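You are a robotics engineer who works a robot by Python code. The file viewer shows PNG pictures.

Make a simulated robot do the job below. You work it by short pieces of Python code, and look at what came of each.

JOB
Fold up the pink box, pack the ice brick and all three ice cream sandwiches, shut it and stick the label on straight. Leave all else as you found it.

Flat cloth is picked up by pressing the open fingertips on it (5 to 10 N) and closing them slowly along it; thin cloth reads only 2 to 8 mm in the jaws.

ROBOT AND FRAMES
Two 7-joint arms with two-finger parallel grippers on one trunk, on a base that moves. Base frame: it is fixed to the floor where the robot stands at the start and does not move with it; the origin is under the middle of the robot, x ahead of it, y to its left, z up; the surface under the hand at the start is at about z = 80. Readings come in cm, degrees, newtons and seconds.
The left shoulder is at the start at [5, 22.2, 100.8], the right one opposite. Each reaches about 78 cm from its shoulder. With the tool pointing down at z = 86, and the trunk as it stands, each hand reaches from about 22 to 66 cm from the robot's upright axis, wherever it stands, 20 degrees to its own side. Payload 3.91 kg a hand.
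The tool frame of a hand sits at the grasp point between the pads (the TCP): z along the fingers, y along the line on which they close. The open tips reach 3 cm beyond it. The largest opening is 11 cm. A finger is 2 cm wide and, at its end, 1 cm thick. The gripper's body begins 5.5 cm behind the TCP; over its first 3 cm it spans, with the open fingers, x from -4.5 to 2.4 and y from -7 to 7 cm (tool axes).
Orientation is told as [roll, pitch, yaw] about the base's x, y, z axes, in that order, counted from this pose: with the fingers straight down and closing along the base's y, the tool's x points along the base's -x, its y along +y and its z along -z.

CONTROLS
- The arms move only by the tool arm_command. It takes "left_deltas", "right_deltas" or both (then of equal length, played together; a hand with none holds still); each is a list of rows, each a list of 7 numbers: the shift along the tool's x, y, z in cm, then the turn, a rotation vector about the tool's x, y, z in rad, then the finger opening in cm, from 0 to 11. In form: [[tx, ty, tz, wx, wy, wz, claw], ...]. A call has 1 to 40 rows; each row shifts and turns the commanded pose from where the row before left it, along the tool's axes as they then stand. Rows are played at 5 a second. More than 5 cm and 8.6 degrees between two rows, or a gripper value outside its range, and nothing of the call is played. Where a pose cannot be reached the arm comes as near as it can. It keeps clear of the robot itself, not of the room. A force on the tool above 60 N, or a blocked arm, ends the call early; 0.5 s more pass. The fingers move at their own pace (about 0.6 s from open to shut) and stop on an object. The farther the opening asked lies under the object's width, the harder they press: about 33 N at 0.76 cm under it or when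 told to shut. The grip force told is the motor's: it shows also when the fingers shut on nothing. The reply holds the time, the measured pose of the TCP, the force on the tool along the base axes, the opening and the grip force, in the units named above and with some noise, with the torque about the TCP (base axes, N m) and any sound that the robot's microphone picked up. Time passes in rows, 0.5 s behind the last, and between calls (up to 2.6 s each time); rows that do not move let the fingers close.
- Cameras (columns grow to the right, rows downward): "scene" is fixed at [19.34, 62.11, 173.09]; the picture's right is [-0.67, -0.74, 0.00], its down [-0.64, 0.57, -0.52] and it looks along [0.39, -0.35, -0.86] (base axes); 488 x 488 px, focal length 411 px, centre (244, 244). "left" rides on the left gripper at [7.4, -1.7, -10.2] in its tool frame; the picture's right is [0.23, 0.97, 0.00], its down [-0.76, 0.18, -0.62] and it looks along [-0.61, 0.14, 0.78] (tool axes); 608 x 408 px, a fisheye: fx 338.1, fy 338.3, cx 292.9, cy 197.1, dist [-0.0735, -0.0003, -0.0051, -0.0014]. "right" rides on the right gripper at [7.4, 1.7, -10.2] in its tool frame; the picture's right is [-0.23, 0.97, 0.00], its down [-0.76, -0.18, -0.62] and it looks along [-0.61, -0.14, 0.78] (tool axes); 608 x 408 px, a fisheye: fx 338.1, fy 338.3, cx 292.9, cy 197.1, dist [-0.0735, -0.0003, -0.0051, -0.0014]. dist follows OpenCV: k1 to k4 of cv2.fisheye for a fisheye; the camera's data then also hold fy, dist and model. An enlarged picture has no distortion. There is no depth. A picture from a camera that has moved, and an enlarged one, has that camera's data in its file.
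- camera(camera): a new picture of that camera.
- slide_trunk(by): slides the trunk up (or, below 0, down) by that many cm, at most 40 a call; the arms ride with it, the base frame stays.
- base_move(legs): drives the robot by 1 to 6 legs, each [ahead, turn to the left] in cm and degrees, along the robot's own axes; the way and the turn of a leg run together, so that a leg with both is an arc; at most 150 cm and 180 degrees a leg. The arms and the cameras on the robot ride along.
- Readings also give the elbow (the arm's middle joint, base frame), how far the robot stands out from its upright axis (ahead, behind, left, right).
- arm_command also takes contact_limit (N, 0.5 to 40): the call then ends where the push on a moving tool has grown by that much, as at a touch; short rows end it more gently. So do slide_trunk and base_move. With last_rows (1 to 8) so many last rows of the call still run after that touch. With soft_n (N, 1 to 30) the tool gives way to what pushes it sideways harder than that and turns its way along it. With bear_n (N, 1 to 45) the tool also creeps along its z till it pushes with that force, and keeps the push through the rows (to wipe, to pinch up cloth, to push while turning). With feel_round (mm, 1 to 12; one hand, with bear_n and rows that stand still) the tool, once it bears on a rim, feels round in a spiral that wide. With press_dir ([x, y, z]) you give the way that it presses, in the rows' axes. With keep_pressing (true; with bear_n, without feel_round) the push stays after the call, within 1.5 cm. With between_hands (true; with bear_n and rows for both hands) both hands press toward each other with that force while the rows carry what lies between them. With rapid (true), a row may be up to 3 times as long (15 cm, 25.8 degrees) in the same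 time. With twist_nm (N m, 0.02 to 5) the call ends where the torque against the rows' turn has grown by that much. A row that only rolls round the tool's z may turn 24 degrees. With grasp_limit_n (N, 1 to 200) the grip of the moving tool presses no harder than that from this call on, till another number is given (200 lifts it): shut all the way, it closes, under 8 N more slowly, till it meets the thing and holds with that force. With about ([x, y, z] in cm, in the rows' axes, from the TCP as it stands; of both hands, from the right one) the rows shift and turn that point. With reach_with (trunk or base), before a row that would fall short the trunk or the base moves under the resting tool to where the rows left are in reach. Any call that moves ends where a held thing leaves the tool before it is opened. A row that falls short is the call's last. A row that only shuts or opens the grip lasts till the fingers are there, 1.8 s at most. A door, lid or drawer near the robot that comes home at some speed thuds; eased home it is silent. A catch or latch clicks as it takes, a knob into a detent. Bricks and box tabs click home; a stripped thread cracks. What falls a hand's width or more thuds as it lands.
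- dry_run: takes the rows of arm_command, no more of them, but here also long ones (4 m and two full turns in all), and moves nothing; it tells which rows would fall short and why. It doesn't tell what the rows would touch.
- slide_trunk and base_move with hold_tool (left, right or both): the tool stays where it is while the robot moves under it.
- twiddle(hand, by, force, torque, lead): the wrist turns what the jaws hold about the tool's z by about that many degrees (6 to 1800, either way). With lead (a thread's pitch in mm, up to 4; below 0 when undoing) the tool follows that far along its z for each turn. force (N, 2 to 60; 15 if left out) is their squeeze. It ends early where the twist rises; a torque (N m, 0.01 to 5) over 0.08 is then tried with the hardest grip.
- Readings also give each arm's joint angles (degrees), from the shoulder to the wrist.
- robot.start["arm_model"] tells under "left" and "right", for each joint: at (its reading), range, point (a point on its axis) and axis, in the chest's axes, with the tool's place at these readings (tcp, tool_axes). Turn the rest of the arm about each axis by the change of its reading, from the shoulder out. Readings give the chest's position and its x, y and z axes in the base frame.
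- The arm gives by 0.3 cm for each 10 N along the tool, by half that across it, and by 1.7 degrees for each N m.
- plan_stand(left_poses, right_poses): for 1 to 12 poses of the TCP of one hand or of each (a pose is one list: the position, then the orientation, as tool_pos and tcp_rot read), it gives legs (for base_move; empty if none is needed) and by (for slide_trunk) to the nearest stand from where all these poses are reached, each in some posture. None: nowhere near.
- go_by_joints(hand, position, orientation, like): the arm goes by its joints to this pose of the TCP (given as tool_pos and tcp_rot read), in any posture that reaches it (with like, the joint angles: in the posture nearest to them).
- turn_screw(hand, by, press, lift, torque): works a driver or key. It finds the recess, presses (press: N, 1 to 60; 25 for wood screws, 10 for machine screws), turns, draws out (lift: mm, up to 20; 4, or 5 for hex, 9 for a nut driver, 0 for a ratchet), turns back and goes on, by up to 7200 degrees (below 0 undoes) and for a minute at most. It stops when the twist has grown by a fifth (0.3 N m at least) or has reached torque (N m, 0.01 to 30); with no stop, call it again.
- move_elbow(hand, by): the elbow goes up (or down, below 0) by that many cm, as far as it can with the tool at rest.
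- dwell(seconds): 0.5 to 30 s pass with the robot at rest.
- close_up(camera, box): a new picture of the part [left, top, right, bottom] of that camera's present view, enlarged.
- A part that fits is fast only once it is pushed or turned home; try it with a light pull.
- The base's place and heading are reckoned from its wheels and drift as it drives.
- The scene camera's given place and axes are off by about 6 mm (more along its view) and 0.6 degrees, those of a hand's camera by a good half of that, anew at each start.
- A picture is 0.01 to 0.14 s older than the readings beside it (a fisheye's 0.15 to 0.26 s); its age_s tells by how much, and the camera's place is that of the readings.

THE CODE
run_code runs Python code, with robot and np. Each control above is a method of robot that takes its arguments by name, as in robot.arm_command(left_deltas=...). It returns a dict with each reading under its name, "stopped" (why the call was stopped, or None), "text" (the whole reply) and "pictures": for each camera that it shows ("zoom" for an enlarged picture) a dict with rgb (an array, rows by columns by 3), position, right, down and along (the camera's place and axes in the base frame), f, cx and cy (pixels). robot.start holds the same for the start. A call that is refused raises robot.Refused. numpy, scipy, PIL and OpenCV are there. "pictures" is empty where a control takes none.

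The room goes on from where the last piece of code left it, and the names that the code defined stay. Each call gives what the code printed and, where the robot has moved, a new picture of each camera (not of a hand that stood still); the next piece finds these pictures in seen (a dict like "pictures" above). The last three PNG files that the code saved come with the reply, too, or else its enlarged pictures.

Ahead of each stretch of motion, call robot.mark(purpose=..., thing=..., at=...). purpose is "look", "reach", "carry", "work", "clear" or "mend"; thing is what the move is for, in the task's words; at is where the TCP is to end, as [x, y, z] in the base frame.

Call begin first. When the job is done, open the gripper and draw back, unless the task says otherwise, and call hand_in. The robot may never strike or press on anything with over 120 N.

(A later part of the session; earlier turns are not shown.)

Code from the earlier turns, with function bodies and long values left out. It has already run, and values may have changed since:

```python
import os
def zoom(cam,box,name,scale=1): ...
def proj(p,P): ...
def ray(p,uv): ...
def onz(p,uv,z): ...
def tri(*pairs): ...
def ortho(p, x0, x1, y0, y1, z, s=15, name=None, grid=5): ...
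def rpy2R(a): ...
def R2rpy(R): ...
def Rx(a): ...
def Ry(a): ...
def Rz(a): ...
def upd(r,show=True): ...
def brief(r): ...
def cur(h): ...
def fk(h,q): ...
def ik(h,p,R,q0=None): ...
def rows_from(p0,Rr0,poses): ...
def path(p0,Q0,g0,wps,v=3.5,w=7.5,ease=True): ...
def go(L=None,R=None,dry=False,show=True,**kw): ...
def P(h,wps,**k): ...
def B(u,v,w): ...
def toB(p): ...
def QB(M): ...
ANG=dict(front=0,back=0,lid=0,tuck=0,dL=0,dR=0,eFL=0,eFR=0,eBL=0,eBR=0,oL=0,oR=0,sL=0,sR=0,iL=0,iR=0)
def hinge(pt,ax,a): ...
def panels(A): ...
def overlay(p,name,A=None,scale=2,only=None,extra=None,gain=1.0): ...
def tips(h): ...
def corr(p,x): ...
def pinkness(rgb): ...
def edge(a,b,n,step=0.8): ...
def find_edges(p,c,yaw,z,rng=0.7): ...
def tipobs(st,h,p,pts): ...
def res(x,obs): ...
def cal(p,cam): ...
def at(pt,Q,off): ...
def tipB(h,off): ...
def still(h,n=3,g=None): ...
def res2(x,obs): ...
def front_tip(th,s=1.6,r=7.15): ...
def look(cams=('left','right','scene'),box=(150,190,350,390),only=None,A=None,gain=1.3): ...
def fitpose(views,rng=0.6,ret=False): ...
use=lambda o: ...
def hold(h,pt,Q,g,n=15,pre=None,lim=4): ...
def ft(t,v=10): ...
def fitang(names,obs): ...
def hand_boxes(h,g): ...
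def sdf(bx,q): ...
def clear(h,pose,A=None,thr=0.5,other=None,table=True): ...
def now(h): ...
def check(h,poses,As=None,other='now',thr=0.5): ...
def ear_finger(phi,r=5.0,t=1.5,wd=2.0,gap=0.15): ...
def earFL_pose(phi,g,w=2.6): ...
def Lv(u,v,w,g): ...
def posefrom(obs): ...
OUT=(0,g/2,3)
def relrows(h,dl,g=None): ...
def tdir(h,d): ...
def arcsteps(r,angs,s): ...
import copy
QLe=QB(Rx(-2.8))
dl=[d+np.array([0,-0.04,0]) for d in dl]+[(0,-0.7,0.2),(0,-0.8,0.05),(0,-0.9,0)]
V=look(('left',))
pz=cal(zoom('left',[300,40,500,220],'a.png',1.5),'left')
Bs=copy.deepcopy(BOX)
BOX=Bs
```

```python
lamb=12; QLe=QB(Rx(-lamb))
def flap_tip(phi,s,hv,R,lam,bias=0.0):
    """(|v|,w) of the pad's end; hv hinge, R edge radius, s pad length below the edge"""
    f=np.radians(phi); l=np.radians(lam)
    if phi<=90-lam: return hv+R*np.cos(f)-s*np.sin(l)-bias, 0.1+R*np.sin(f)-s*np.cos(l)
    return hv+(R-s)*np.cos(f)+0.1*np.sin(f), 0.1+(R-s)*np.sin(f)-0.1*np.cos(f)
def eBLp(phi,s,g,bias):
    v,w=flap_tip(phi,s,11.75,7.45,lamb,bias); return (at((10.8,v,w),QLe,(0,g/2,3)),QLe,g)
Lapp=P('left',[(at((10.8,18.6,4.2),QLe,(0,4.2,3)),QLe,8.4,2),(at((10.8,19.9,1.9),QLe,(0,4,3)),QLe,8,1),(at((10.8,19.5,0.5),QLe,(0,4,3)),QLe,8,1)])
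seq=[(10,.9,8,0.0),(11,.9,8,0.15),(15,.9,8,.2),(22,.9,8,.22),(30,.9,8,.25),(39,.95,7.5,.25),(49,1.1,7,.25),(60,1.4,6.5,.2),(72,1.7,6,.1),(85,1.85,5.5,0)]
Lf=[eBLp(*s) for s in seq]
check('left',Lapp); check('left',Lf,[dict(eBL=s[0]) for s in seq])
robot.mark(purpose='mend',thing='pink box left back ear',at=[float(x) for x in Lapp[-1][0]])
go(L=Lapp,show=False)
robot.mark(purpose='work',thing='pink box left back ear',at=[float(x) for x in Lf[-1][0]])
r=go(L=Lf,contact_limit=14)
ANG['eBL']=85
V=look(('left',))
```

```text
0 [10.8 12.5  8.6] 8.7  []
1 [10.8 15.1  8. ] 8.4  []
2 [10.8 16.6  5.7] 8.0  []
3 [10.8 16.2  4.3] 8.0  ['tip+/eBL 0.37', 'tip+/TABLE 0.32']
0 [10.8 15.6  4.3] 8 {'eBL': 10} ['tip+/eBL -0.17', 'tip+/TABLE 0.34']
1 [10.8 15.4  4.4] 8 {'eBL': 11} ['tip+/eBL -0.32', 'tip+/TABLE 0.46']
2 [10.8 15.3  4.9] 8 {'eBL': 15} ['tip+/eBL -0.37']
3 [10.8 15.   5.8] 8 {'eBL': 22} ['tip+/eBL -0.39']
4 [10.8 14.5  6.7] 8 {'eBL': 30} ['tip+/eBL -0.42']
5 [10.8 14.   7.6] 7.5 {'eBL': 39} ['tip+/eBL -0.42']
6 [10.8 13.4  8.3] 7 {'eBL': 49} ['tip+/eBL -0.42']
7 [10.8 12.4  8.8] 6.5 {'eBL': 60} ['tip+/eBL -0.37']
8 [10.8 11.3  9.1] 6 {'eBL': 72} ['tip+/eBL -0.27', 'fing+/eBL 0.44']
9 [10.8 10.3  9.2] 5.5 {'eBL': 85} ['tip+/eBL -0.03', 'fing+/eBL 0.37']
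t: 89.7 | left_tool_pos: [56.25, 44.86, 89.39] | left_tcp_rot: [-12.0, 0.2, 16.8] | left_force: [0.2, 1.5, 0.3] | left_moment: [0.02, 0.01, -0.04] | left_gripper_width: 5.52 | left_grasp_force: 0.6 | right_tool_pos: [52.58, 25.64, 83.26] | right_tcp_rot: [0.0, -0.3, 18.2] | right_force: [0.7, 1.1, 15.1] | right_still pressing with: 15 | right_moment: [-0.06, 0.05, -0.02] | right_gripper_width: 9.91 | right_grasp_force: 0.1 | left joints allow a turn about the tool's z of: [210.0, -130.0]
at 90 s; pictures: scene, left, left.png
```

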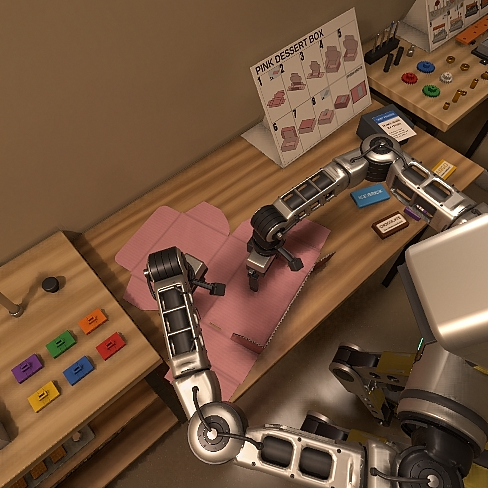

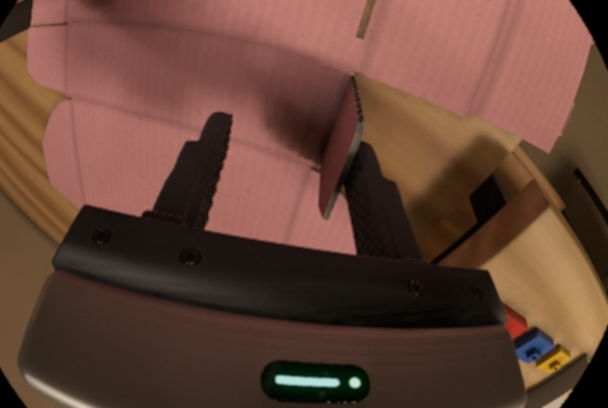

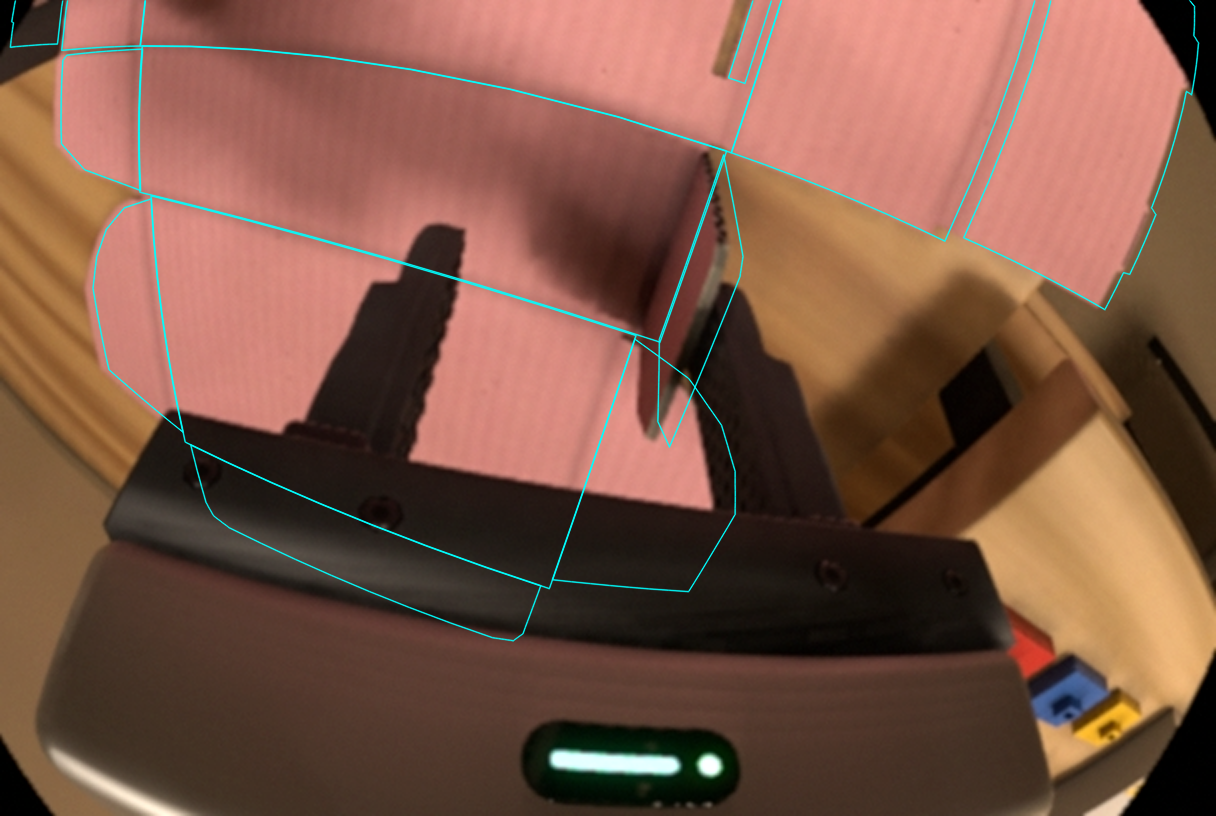

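```python
seq=[(100,1.85,5,0),(115,1.85,4.5,0),(130,1.85,4,0),(143,1.85,4,0),(154,1.85,4,0),(162,1.85,4,0)]
Lf=[eBLp(*s) for s in seq]
check('left',Lf,[dict(eBL=s[0]) for s in seq])
r=go(L=Lf+[Lf[-1]]*12)
ANG['eBL']=162
V=look(('left',))
seq=[(148,1.85,4,0),(130,1.85,4,0),(112,1.7,4,0),(95,1.4,4,0)]
Lf=[eBLp(*s) for s in seq]+[(at((10.3,13.6,7.0),QLe,(0,2,3)),QLe,4),(at((9.0,14.5,9.2),QLe,(0,2,3)),QLe,4)]
robot.mark(purpose='clear',thing='pink box left back ear',at=[float(x) for x in Lf[-1][0]])
r=go(L=Lf)
ANG['eBL']=92
os.rename('left.png','a.png')
V=look(('left','right','scene'))
os.remove('right.png')
```

```text
0 [10.8  9.1  9.1] 5 {'eBL': 100} ['tip+/eBL -0.01']
1 [10.8  7.9  8.6] 4.5 {'eBL': 115} ['tip+/eBL 0.00']
2 [10.8  6.9  7.8] 4 {'eBL': 130} ['tip+/eBL 0.00']
3 [10.8  6.   6.9] 4 {'eBL': 143} ['tip+/eBL -0.01']
4 [10.8  5.4  6. ] 4 {'eBL': 154} ['tip+/eBL -0.02']
5 [10.8  5.1  5.3] 4 {'eBL': 162} ['tip+/eBL -0.03']
t: 93.4 | left_tool_pos: [57.81, 39.79, 85.13] | left_tcp_rot: [-11.9, -0.4, 16.8] | left_force: [-0.5, -0.1, 1.6] | left_mean force: [-0.02, 0.13, 0.77] | left_moment: [-0.01, -0.01, -0.01] | left_gripper_width: 4.01 | left_grasp_force: 0.1 | right_tool_pos: [52.58, 25.64, 83.26] | right_tcp_rot: [0.0, -0.3, 18.2] | right_force: [0.7, 1.2, 14.0] | right_mean force: [0.58, 0.9, 14.88] | right_still pressing with: 15 | right_moment: [-0.15, 0.03, -0.04] | right_gripper_width: 9.91 | right_grasp_force: 0.1 | left joints allow a turn about the tool's z of: [210.0, -130.0]
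t: 95.2 | left_tool_pos: [53.64, 47.38, 92.67] | left_tcp_rot: [-11.9, 0.1, 16.8] | left_force: [0.7, 0.9, 0.4] | left_moment: [-0.04, -0.01, -0.01] | left_gripper_width: 4.01 | left_grasp_force: 0.1 | right_tool_pos: [52.58, 25.64, 83.26] | right_tcp_rot: [0.0, -0.3, 18.2] | right_force: [-0.2, 1.3, 15.1] | right_still pressing with: 15 | right_moment: [-0.12, 0.02, -0.07] | right_gripper_width: 9.91 | right_grasp_force: 0.0 | left joints allow a turn about the tool's z of: [210.0, -130.0]
at 95 s; pictures: scene, left, a.png, left.png, scene.png
```

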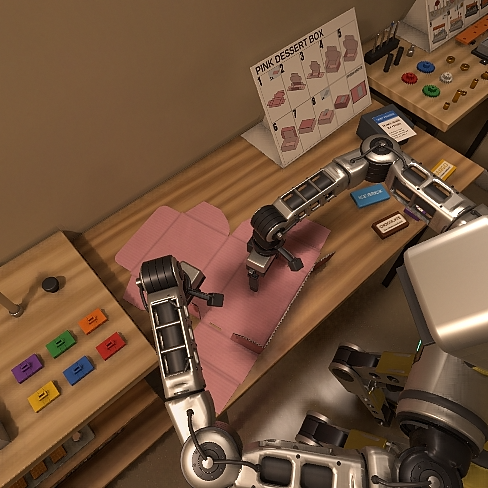

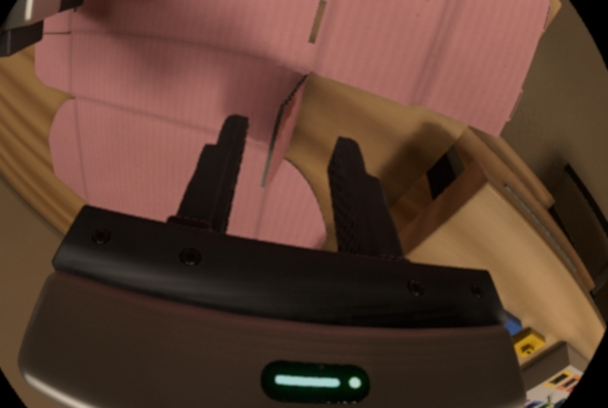

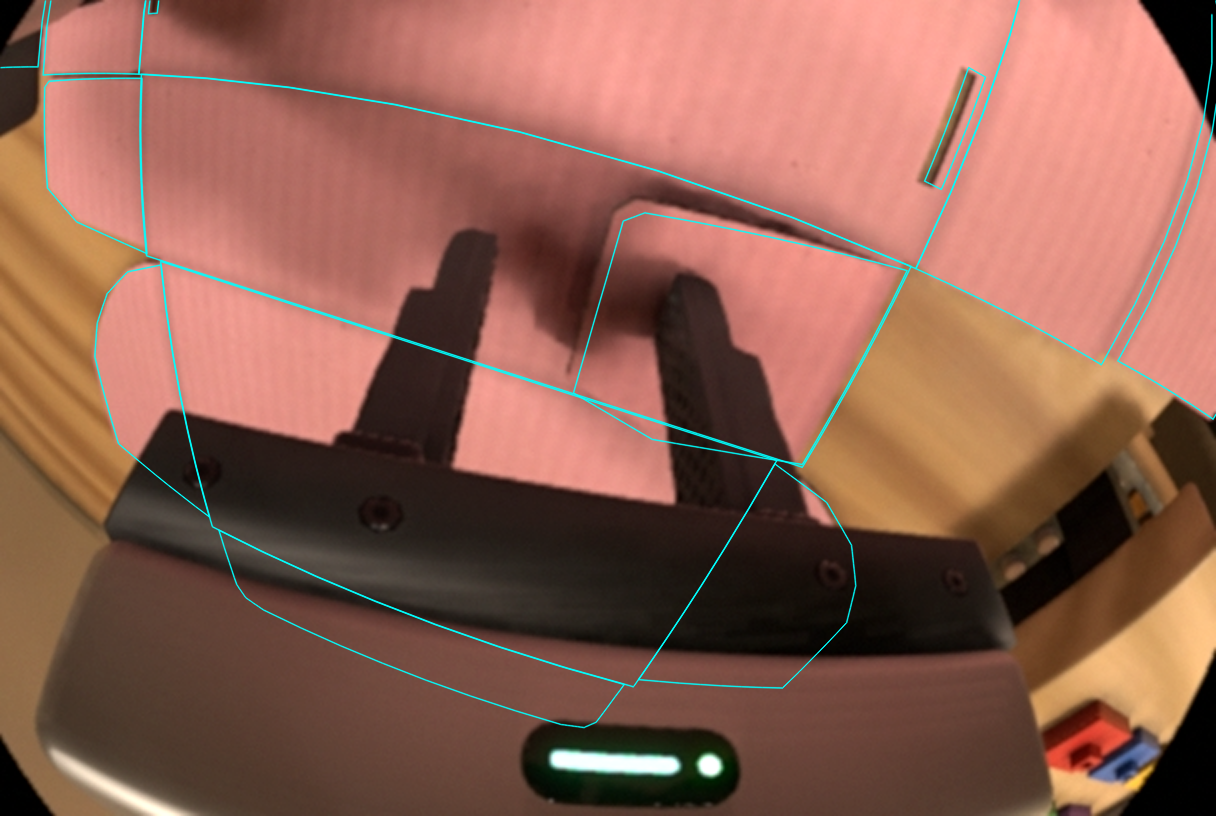

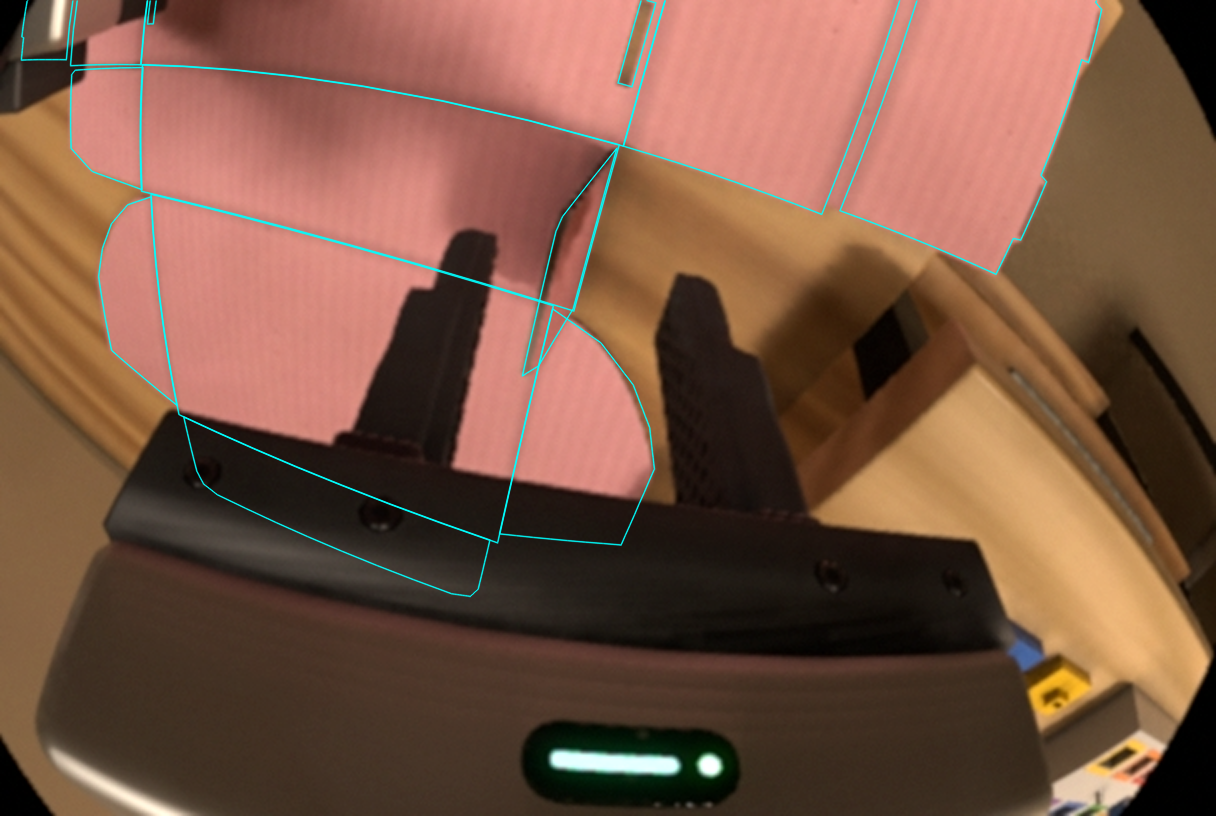

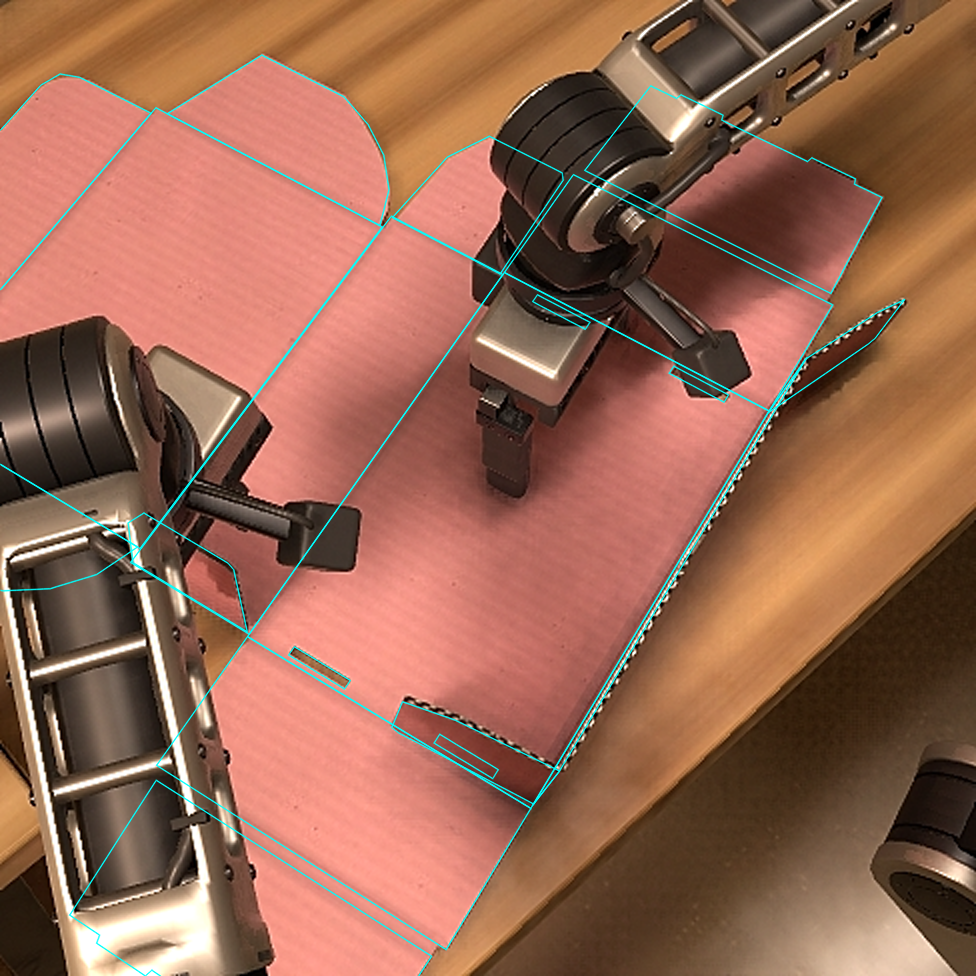

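```python
fitpose([V['scene'],V['right']],0.4); ANG['eBL']=91
QV=QB(np.eye(3)); C0=(0,0,3)
QRe=QB(Rx(2.8)); OUTR=(0,-4.5,3)
Lp=P('left',[(at((4.5,7.5,8.8),QV,C0),QV,7,3),(at((2,4.3,5.5),QV,C0),QV,10,2),(at((2,4.3,0.9),QV,C0),QV,10,3)])
Rp=P('right',[(at((3,-9,2.5),QV,C0),QV,9.7,2),(at((10,-19.6,2.5),QRe,OUTR),QRe,9,4),(at((10.8,-19.95,0.7),QRe,OUTR),QRe,9,2)])
check('left',Lp,other=Rp)
r=go(Lp,Rp,dry=True)
def eBRp(phi,s,g,bias):
    Q=QB(Rx(lamb)); v,w=flap_tip(phi,s,11.85,7.45,lamb,bias); return (at((10.8,-v,w),Q,(0,-g/2,3)),Q,g)
check('right',[eBRp(f,1.85,4,0) for f in(130,162)],[dict(eBR=f) for f in(130,162)],other=Lp[-1])
```

```text
pose [48.87 31.86 16.81] 76 0.03334114728035258
0 [ 7.5 11.5 12.4] 5.0  []
1 [ 6.   9.5 12.1] 6.0  []
2 [ 4.5  7.5 11.8] 7.0  []
3 [ 3.2  5.9 10.2] 8.5  []
4 [2.  4.3 8.5] 10.0  []
5 [2.  4.3 7. ] 10.0  []
6 [2.  4.3 5.4] 10.0  []
7 [2.  4.3 3.9] 10.0  []
dry: every row is in reach
0 [10.8 -7.   7.8] 4 {'eBR': 130} ['tip-/eBR 0.05']
1 [10.8 -5.2  5.3] 4 {'eBR': 162} ['tip-/eBR -0.00', 'HANDS 2.8 cam body']
at 95 s; pictures: scene
```

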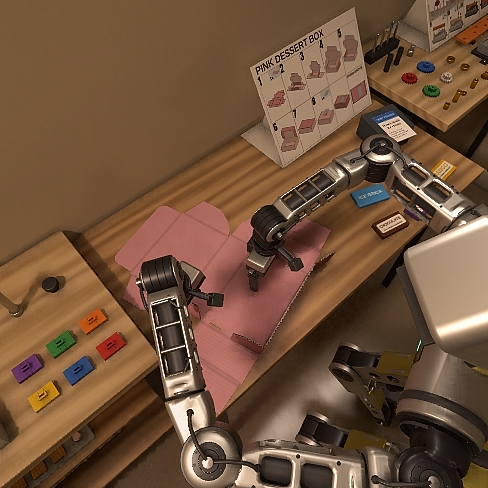

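```python
robot.mark(purpose='reach',thing='pink box right back ear',at=[float(x) for x in Rp[-1][0]])
go(Lp,Rp,show=False)
robot.mark(purpose='work',thing='pink box (hold its floor down)',at=[float(x) for x in at((2,4.3,0.2),QV,C0)])
hold('left',(2,4.3,0.2),QV,10,n=30)
robot.mark(purpose='reach',thing='pink box right back ear',at=[float(x) for x in at((10.8,-19.4,0),QRe,OUTR)])
r=go(R=P('right',[(at((10.8,-19.95,-0.6),QRe,OUTR),QRe,9,6)]),contact_limit=2.5)
print(tipB('right',OUTR))
dl=[(0,0.25,-0.02)]*3+[(0,0,0)]*5
r=upd(robot.arm_command(right_deltas=relrows('right',dl),bear_n=5,press_dir=tdir('right',(0,1,0)),keep_pressing=True))
print(tipB('right',OUTR))
V=look(('right',))
pz=zoom('right',[150,110,250,210],'a.png',1.3)
```

```text
t: 99.5 | left_tool_pos: [49.57, 36.56, 83.32] | left_tcp_rot: [0.1, -0.3, 17.0] | left_force: [-4.2, 2.3, 29.5] | left_mean force: [-3.24, 1.78, 18.08] | left_still pressing with: 30 | left_moment: [0.19, 0.29, 0.07] | left_gripper_width: 10.01 | left_grasp_force: 0.3 | right_tool_pos: [63.26, 19.96, 83.34] | right_tcp_rot: [2.4, 0.2, 16.9] | right_force: [1.0, -0.7, 0.7] | right_mean force: [-0.15, -0.03, 0.29] | right_moment: [0.0, 0.01, 0.03] | right_gripper_width: 9.0 | right_grasp_force: 0.1 | left joints allow a turn about the tool's z of: [230.0, -110.0]
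left tip [2.04 4.3  0.29]
t: 100.7 | left_tool_pos: [49.59, 36.56, 83.32] | left_tcp_rot: [0.0, -0.1, 17.0] | left_force: [-5.3, 2.4, 31.1] | left_still pressing with: 30 | left_moment: [0.04, 0.16, 0.26] | left_gripper_width: 10.01 | left_grasp_force: 0.6 | right_tool_pos: [63.55, 19.98, 83.23] | right_tcp_rot: [2.3, 0.2, 17.0] | right_force: [0.9, 1.1, 2.5] | right_moment: [-0.05, -0.08, 0.05] | right_gripper_width: 9.0 | right_grasp_force: 0.0 | right joints allow a turn about the tool's z of: [310.0, -30.0] | stopped in row 3 (right hand): the force on the tool changed by as much as was asked; the commanded pose now lies on the row's line, as far along as the tool got
[ 10.62 -19.99   0.02]
t: 102.4 | left_tool_pos: [49.59, 36.56, 83.32] | left_tcp_rot: [0.0, -0.1, 17.0] | left_force: [-5.7, 3.4, 30.0] | left_mean force: [-5.56, 3.58, 29.93] | left_still pressing with: 30 | left_moment: [0.06, 0.16, 0.27] | left_gripper_width: 10.01 | left_grasp_force: 0.6 | right_tool_pos: [63.23, 20.49, 83.13] | right_tcp_rot: [1.6, 0.3, 16.7] | right_force: [0.3, -5.5, 2.3] | right_mean force: [0.96, -6.04, 2.38] | right_still pressing with: 5 | right_moment: [-0.23, -0.07, -0.09] | right_gripper_width: 9.1 | right_grasp_force: 2.6 | right joints allow a turn about the tool's z of: [310.0, -30.0]
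[ 10.43 -19.45  -0.02]
at 102 s; pictures: scene, right, left, right.png, a.png
```

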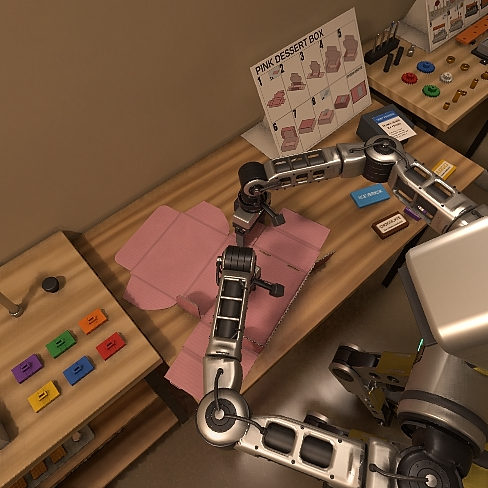

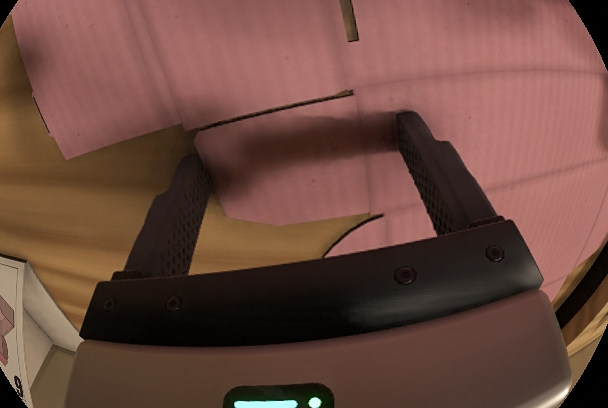

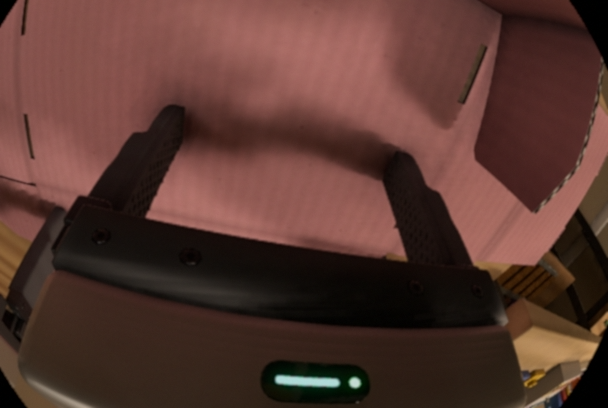

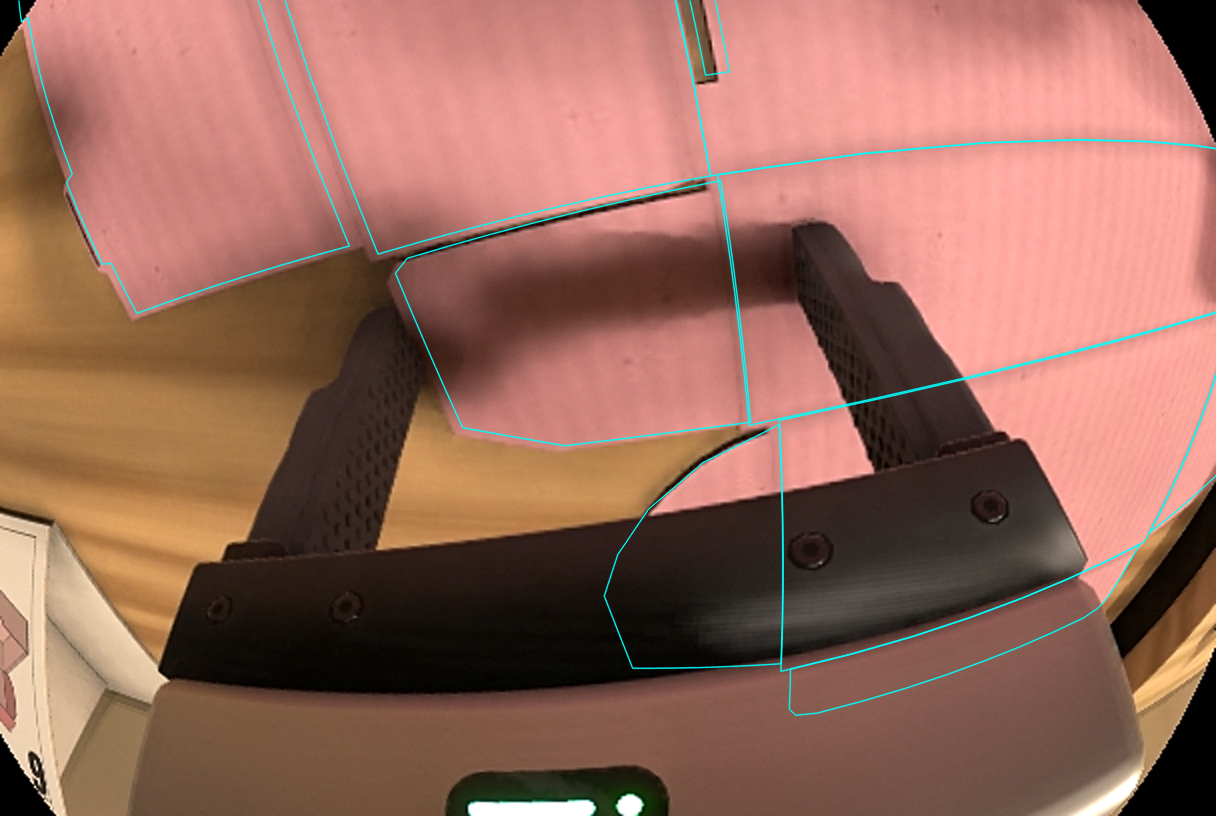

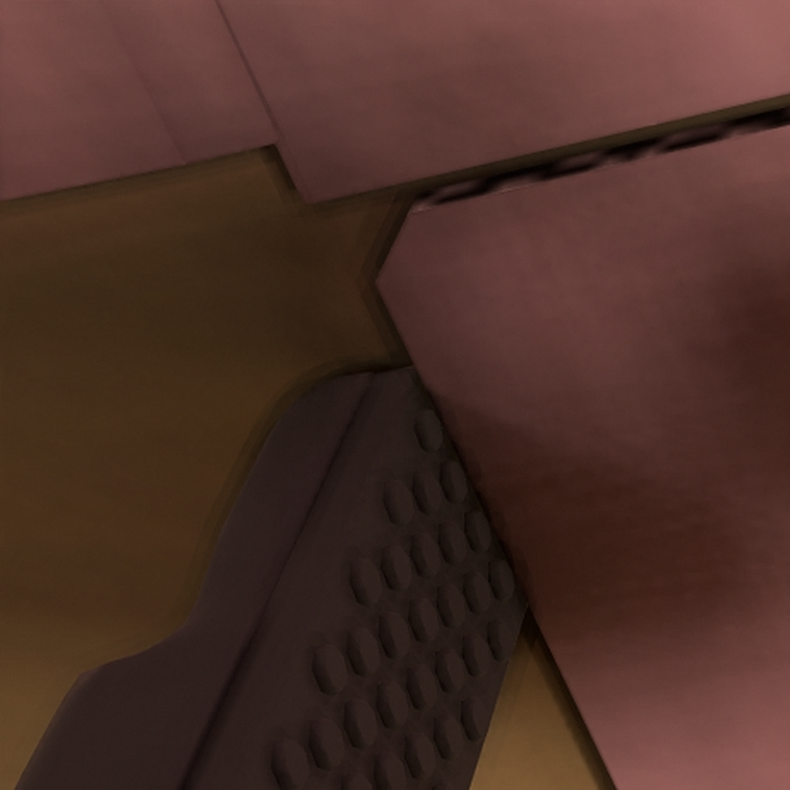

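```python
robot.mark(purpose='work',thing='pink box right back ear',at=[float(x) for x in at((10.6,-16.2,6.1),QRe,OUTR)])
dl=arcsteps(7.4,[0,1,3,6,10,15,21,27,33,39,45,50,55],-1)
dl=[d+np.array([0,0.025,0]) for d in dl]+[(0,0,0)]*3
r=upd(robot.arm_command(right_deltas=relrows('right',dl),bear_n=5,press_dir=tdir('right',(0,1,0)),keep_pressing=True))
print(tipB('right',OUTR))
ANG['eBR']=55
V=look(('right',))
pz=zoom('right',[150,110,250,210],'a.png',1.3)
```

```text
t: 105.9 | left_tool_pos: [49.6, 36.56, 83.32] | left_tcp_rot: [0.0, -0.1, 17.0] | left_force: [-5.3, 2.2, 30.0] | left_mean force: [-5.1, 2.98, 30.22] | left_still pressing with: 30 | left_moment: [0.07, 0.15, 0.24] | left_gripper_width: 10.01 | left_grasp_force: 0.4 | right_tool_pos: [62.15, 24.16, 89.16] | right_tcp_rot: [2.4, 0.2, 16.9] | right_force: [0.2, 0.2, 0.0] | right_mean force: [-0.18, 0.01, 0.18] | right_still pressing with: 5 | right_moment: [-0.01, -0.02, 0.0] | right_gripper_width: 8.99 | right_grasp_force: 0.1 | right joints allow a turn about the tool's z of: [310.0, -30.0]
[ 10.48 -15.58   5.94]
at 106 s; pictures: scene, right, right.png, a.png
```

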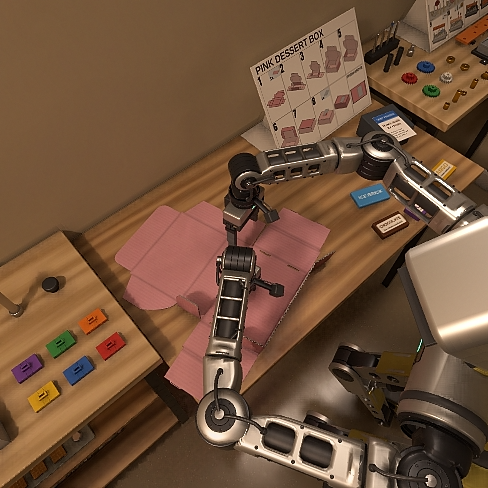

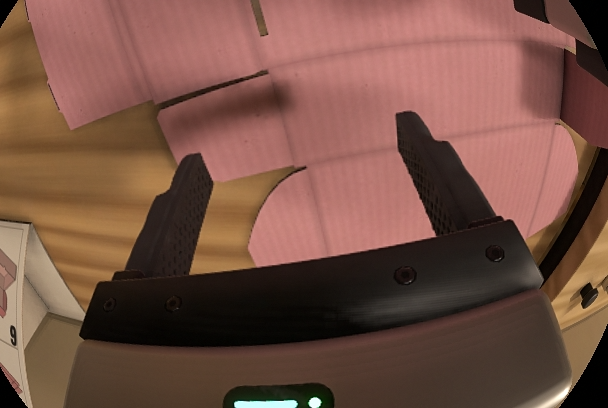

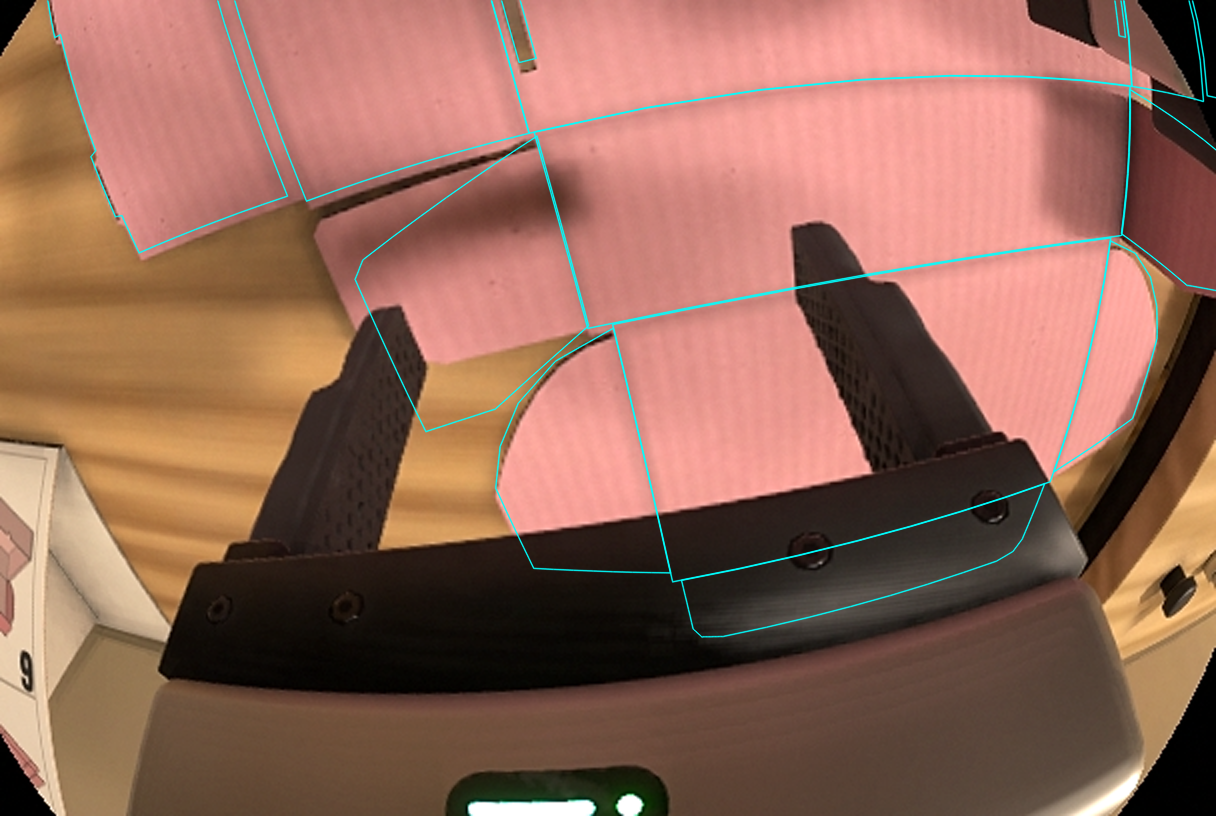

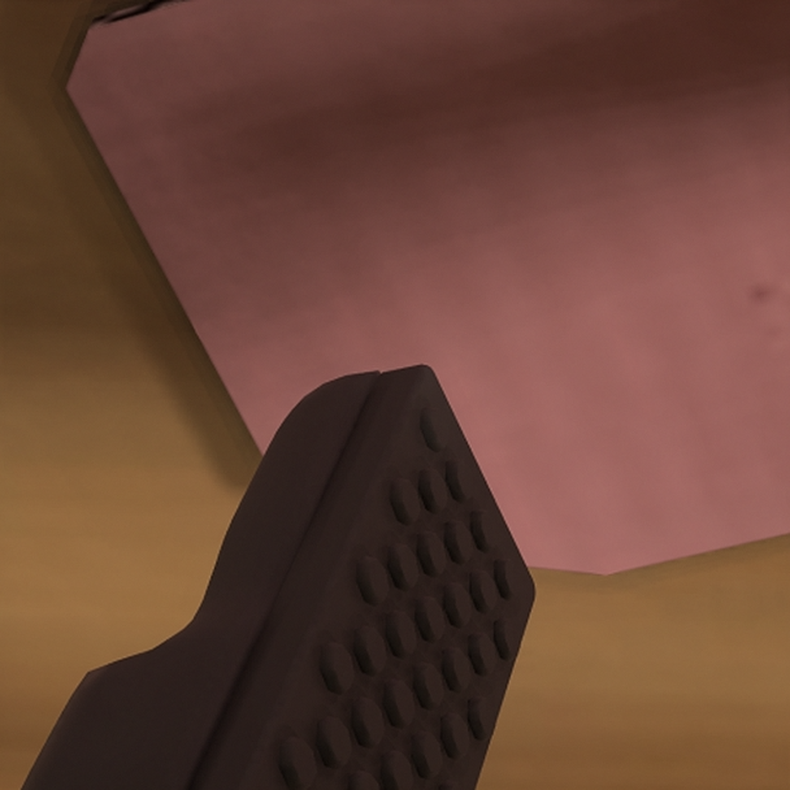

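```python
pz=cal(zoom('right',[130,40,330,200],'a.png',1.5),'right')
Bs=copy.deepcopy(BOX)
use=lambda o:o[0]>-8 and not(8<o[0]<15.1)
fitpose([V['right']],0.4)
ANG['eBR']=0; overlay(pz,'a.png',scale=2,gain=1.3)
ps=cal(robot.close_up(camera='scene',box=[215,190,295,270])['pictures']['zoom'],'scene'); 
Br=copy.deepcopy(BOX); BOX=Bs; overlay(ps,'scene.png')
```

```text
pose [49.07 31.84 17.15] 31 0.02154029264125512
at 106 s; pictures: a.png, scene.png
```

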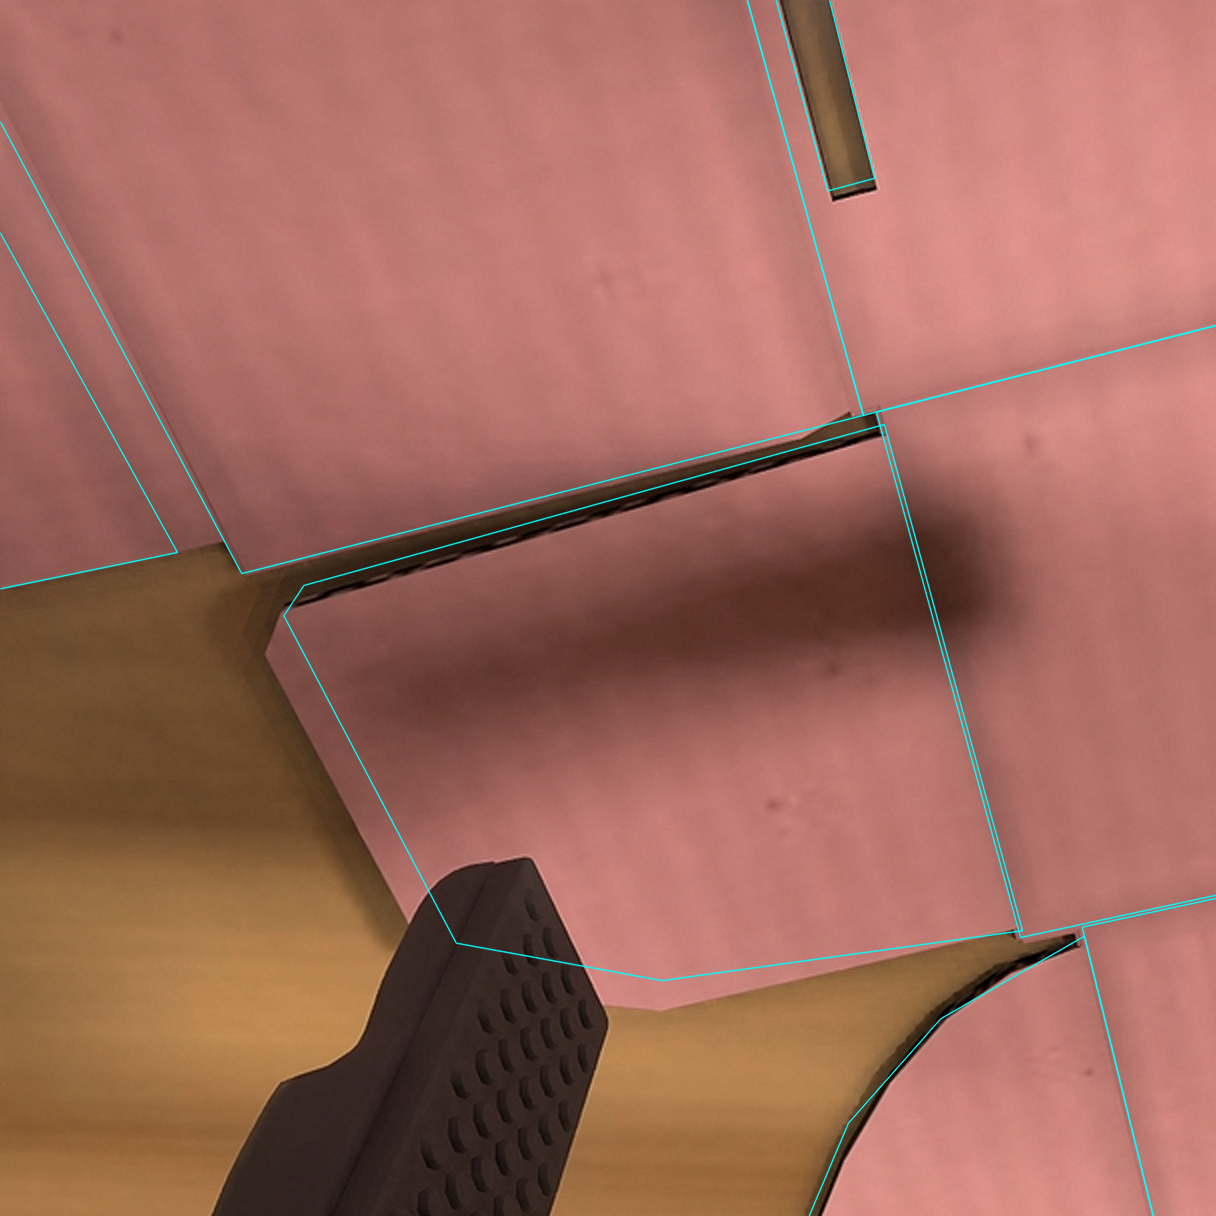

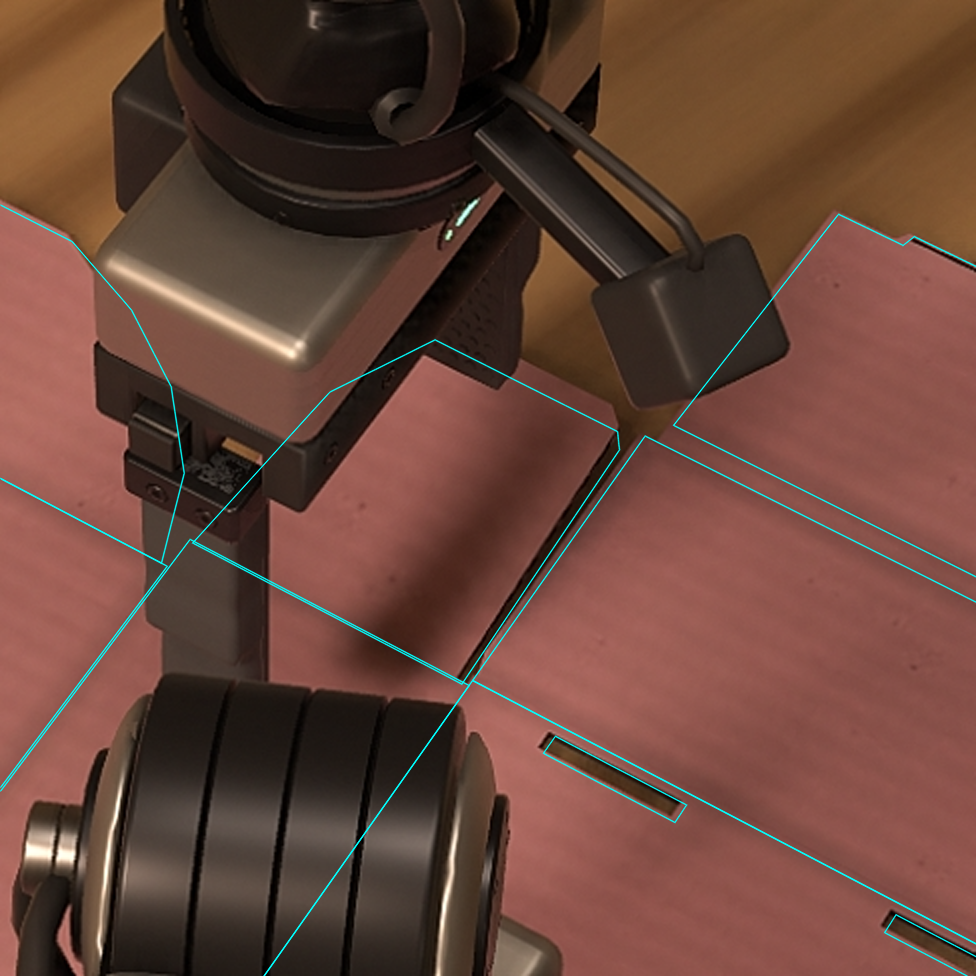

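```python
BOX=copy.deepcopy(Br); fitang(['eBR'],[(pz,(265/2,654/2),'eBR',2),(pz,(660/2,1010/2),'eBR',4),(pz,(408/2,917/2),'eBR',(2,3))])
BOX=copy.deepcopy(Bs); BOX['c'][:2]+=(Rz(BOX['yaw'])@[0.1,-0.05,0])[:2]; fitang(['eBR'],[(ps,(613/2,405/2),'eBR',2)])
BOX=copy.deepcopy(Br); print(tipB('right',OUTR))
```

```text
{'eBR': np.float64(8.1)} res 0.03
{'eBR': np.float64(7.7)} res 0.04
[ 10.2  -15.56   5.94]
at 106 s; pictures: none, as the robot has not moved
```

```python
ANG['eBR']=8; QRe=QB(Rx(12))
def eBRp(phi,s,g,bias):
    v,w=flap_tip(phi,s,11.9,7.45,12,bias); return (at((10.8,-v,w),QRe,(0,-g/2,3)),QRe,g)
Rapp=P('right',[(at((10.7,-19.0,4.0),QB(Rx(8)),(0,-4.2,3)),QB(Rx(8)),8.4,2),(at((10.8,-20.1,1.8),QRe,(0,-4,3)),QRe,8,1),(at((10.8,-19.7,0.42),QRe,(0,-4,3)),QRe,8,1)])
seq=[(8,.72,8,0.0),(8.5,.75,8,0.2),(13,.75,8,.25),(21,.75,8,.27),(30,.75,8,.3),(39,.85,7.5,.3),(49,1.05,7,.3),(60,1.4,6.5,.25),(72,1.7,6,.1),(85,1.85,5.5,0)]
Rf=[eBRp(*s) for s in seq]
check('right',Rapp)
robot.mark(purpose='reach',thing='pink box right back ear',at=[float(x) for x in Rapp[-1][0]])
go(R=Rapp,show=False)
robot.mark(purpose='work',thing='pink box right back ear',at=[float(x) for x in eBRp(162,1.85,4,0)[0]])
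r=go(R=Rf,contact_limit=16)
ANG['eBR']=85
V=look(('right',))
```

```text
0 [ 10.5 -13.2   8.3] 8.7  []
1 [ 10.7 -15.3   7.6] 8.4  []
2 [ 10.8 -16.8   5.6] 8.0  []
3 [ 10.8 -16.4   4.2] 8.0  ['tip-/TABLE 0.24']
t: 111.7 | left_tool_pos: [49.6, 36.56, 83.32] | left_tcp_rot: [0.0, -0.1, 16.9] | left_force: [-6.0, 3.1, 30.2] | left_still pressing with: 30 | left_moment: [-0.01, 0.15, 0.27] | left_gripper_width: 10.01 | left_grasp_force: 0.3 | right_tool_pos: [62.26, 25.13, 89.13] | right_tcp_rot: [12.0, -0.1, 17.4] | right_force: [0.5, -0.2, -0.4] | right_moment: [0.0, -0.01, -0.01] | right_gripper_width: 5.51 | right_grasp_force: 0.7 | right joints allow a turn about the tool's z of: [310.0, -30.0]
at 112 s; pictures: scene, right, right.png
```

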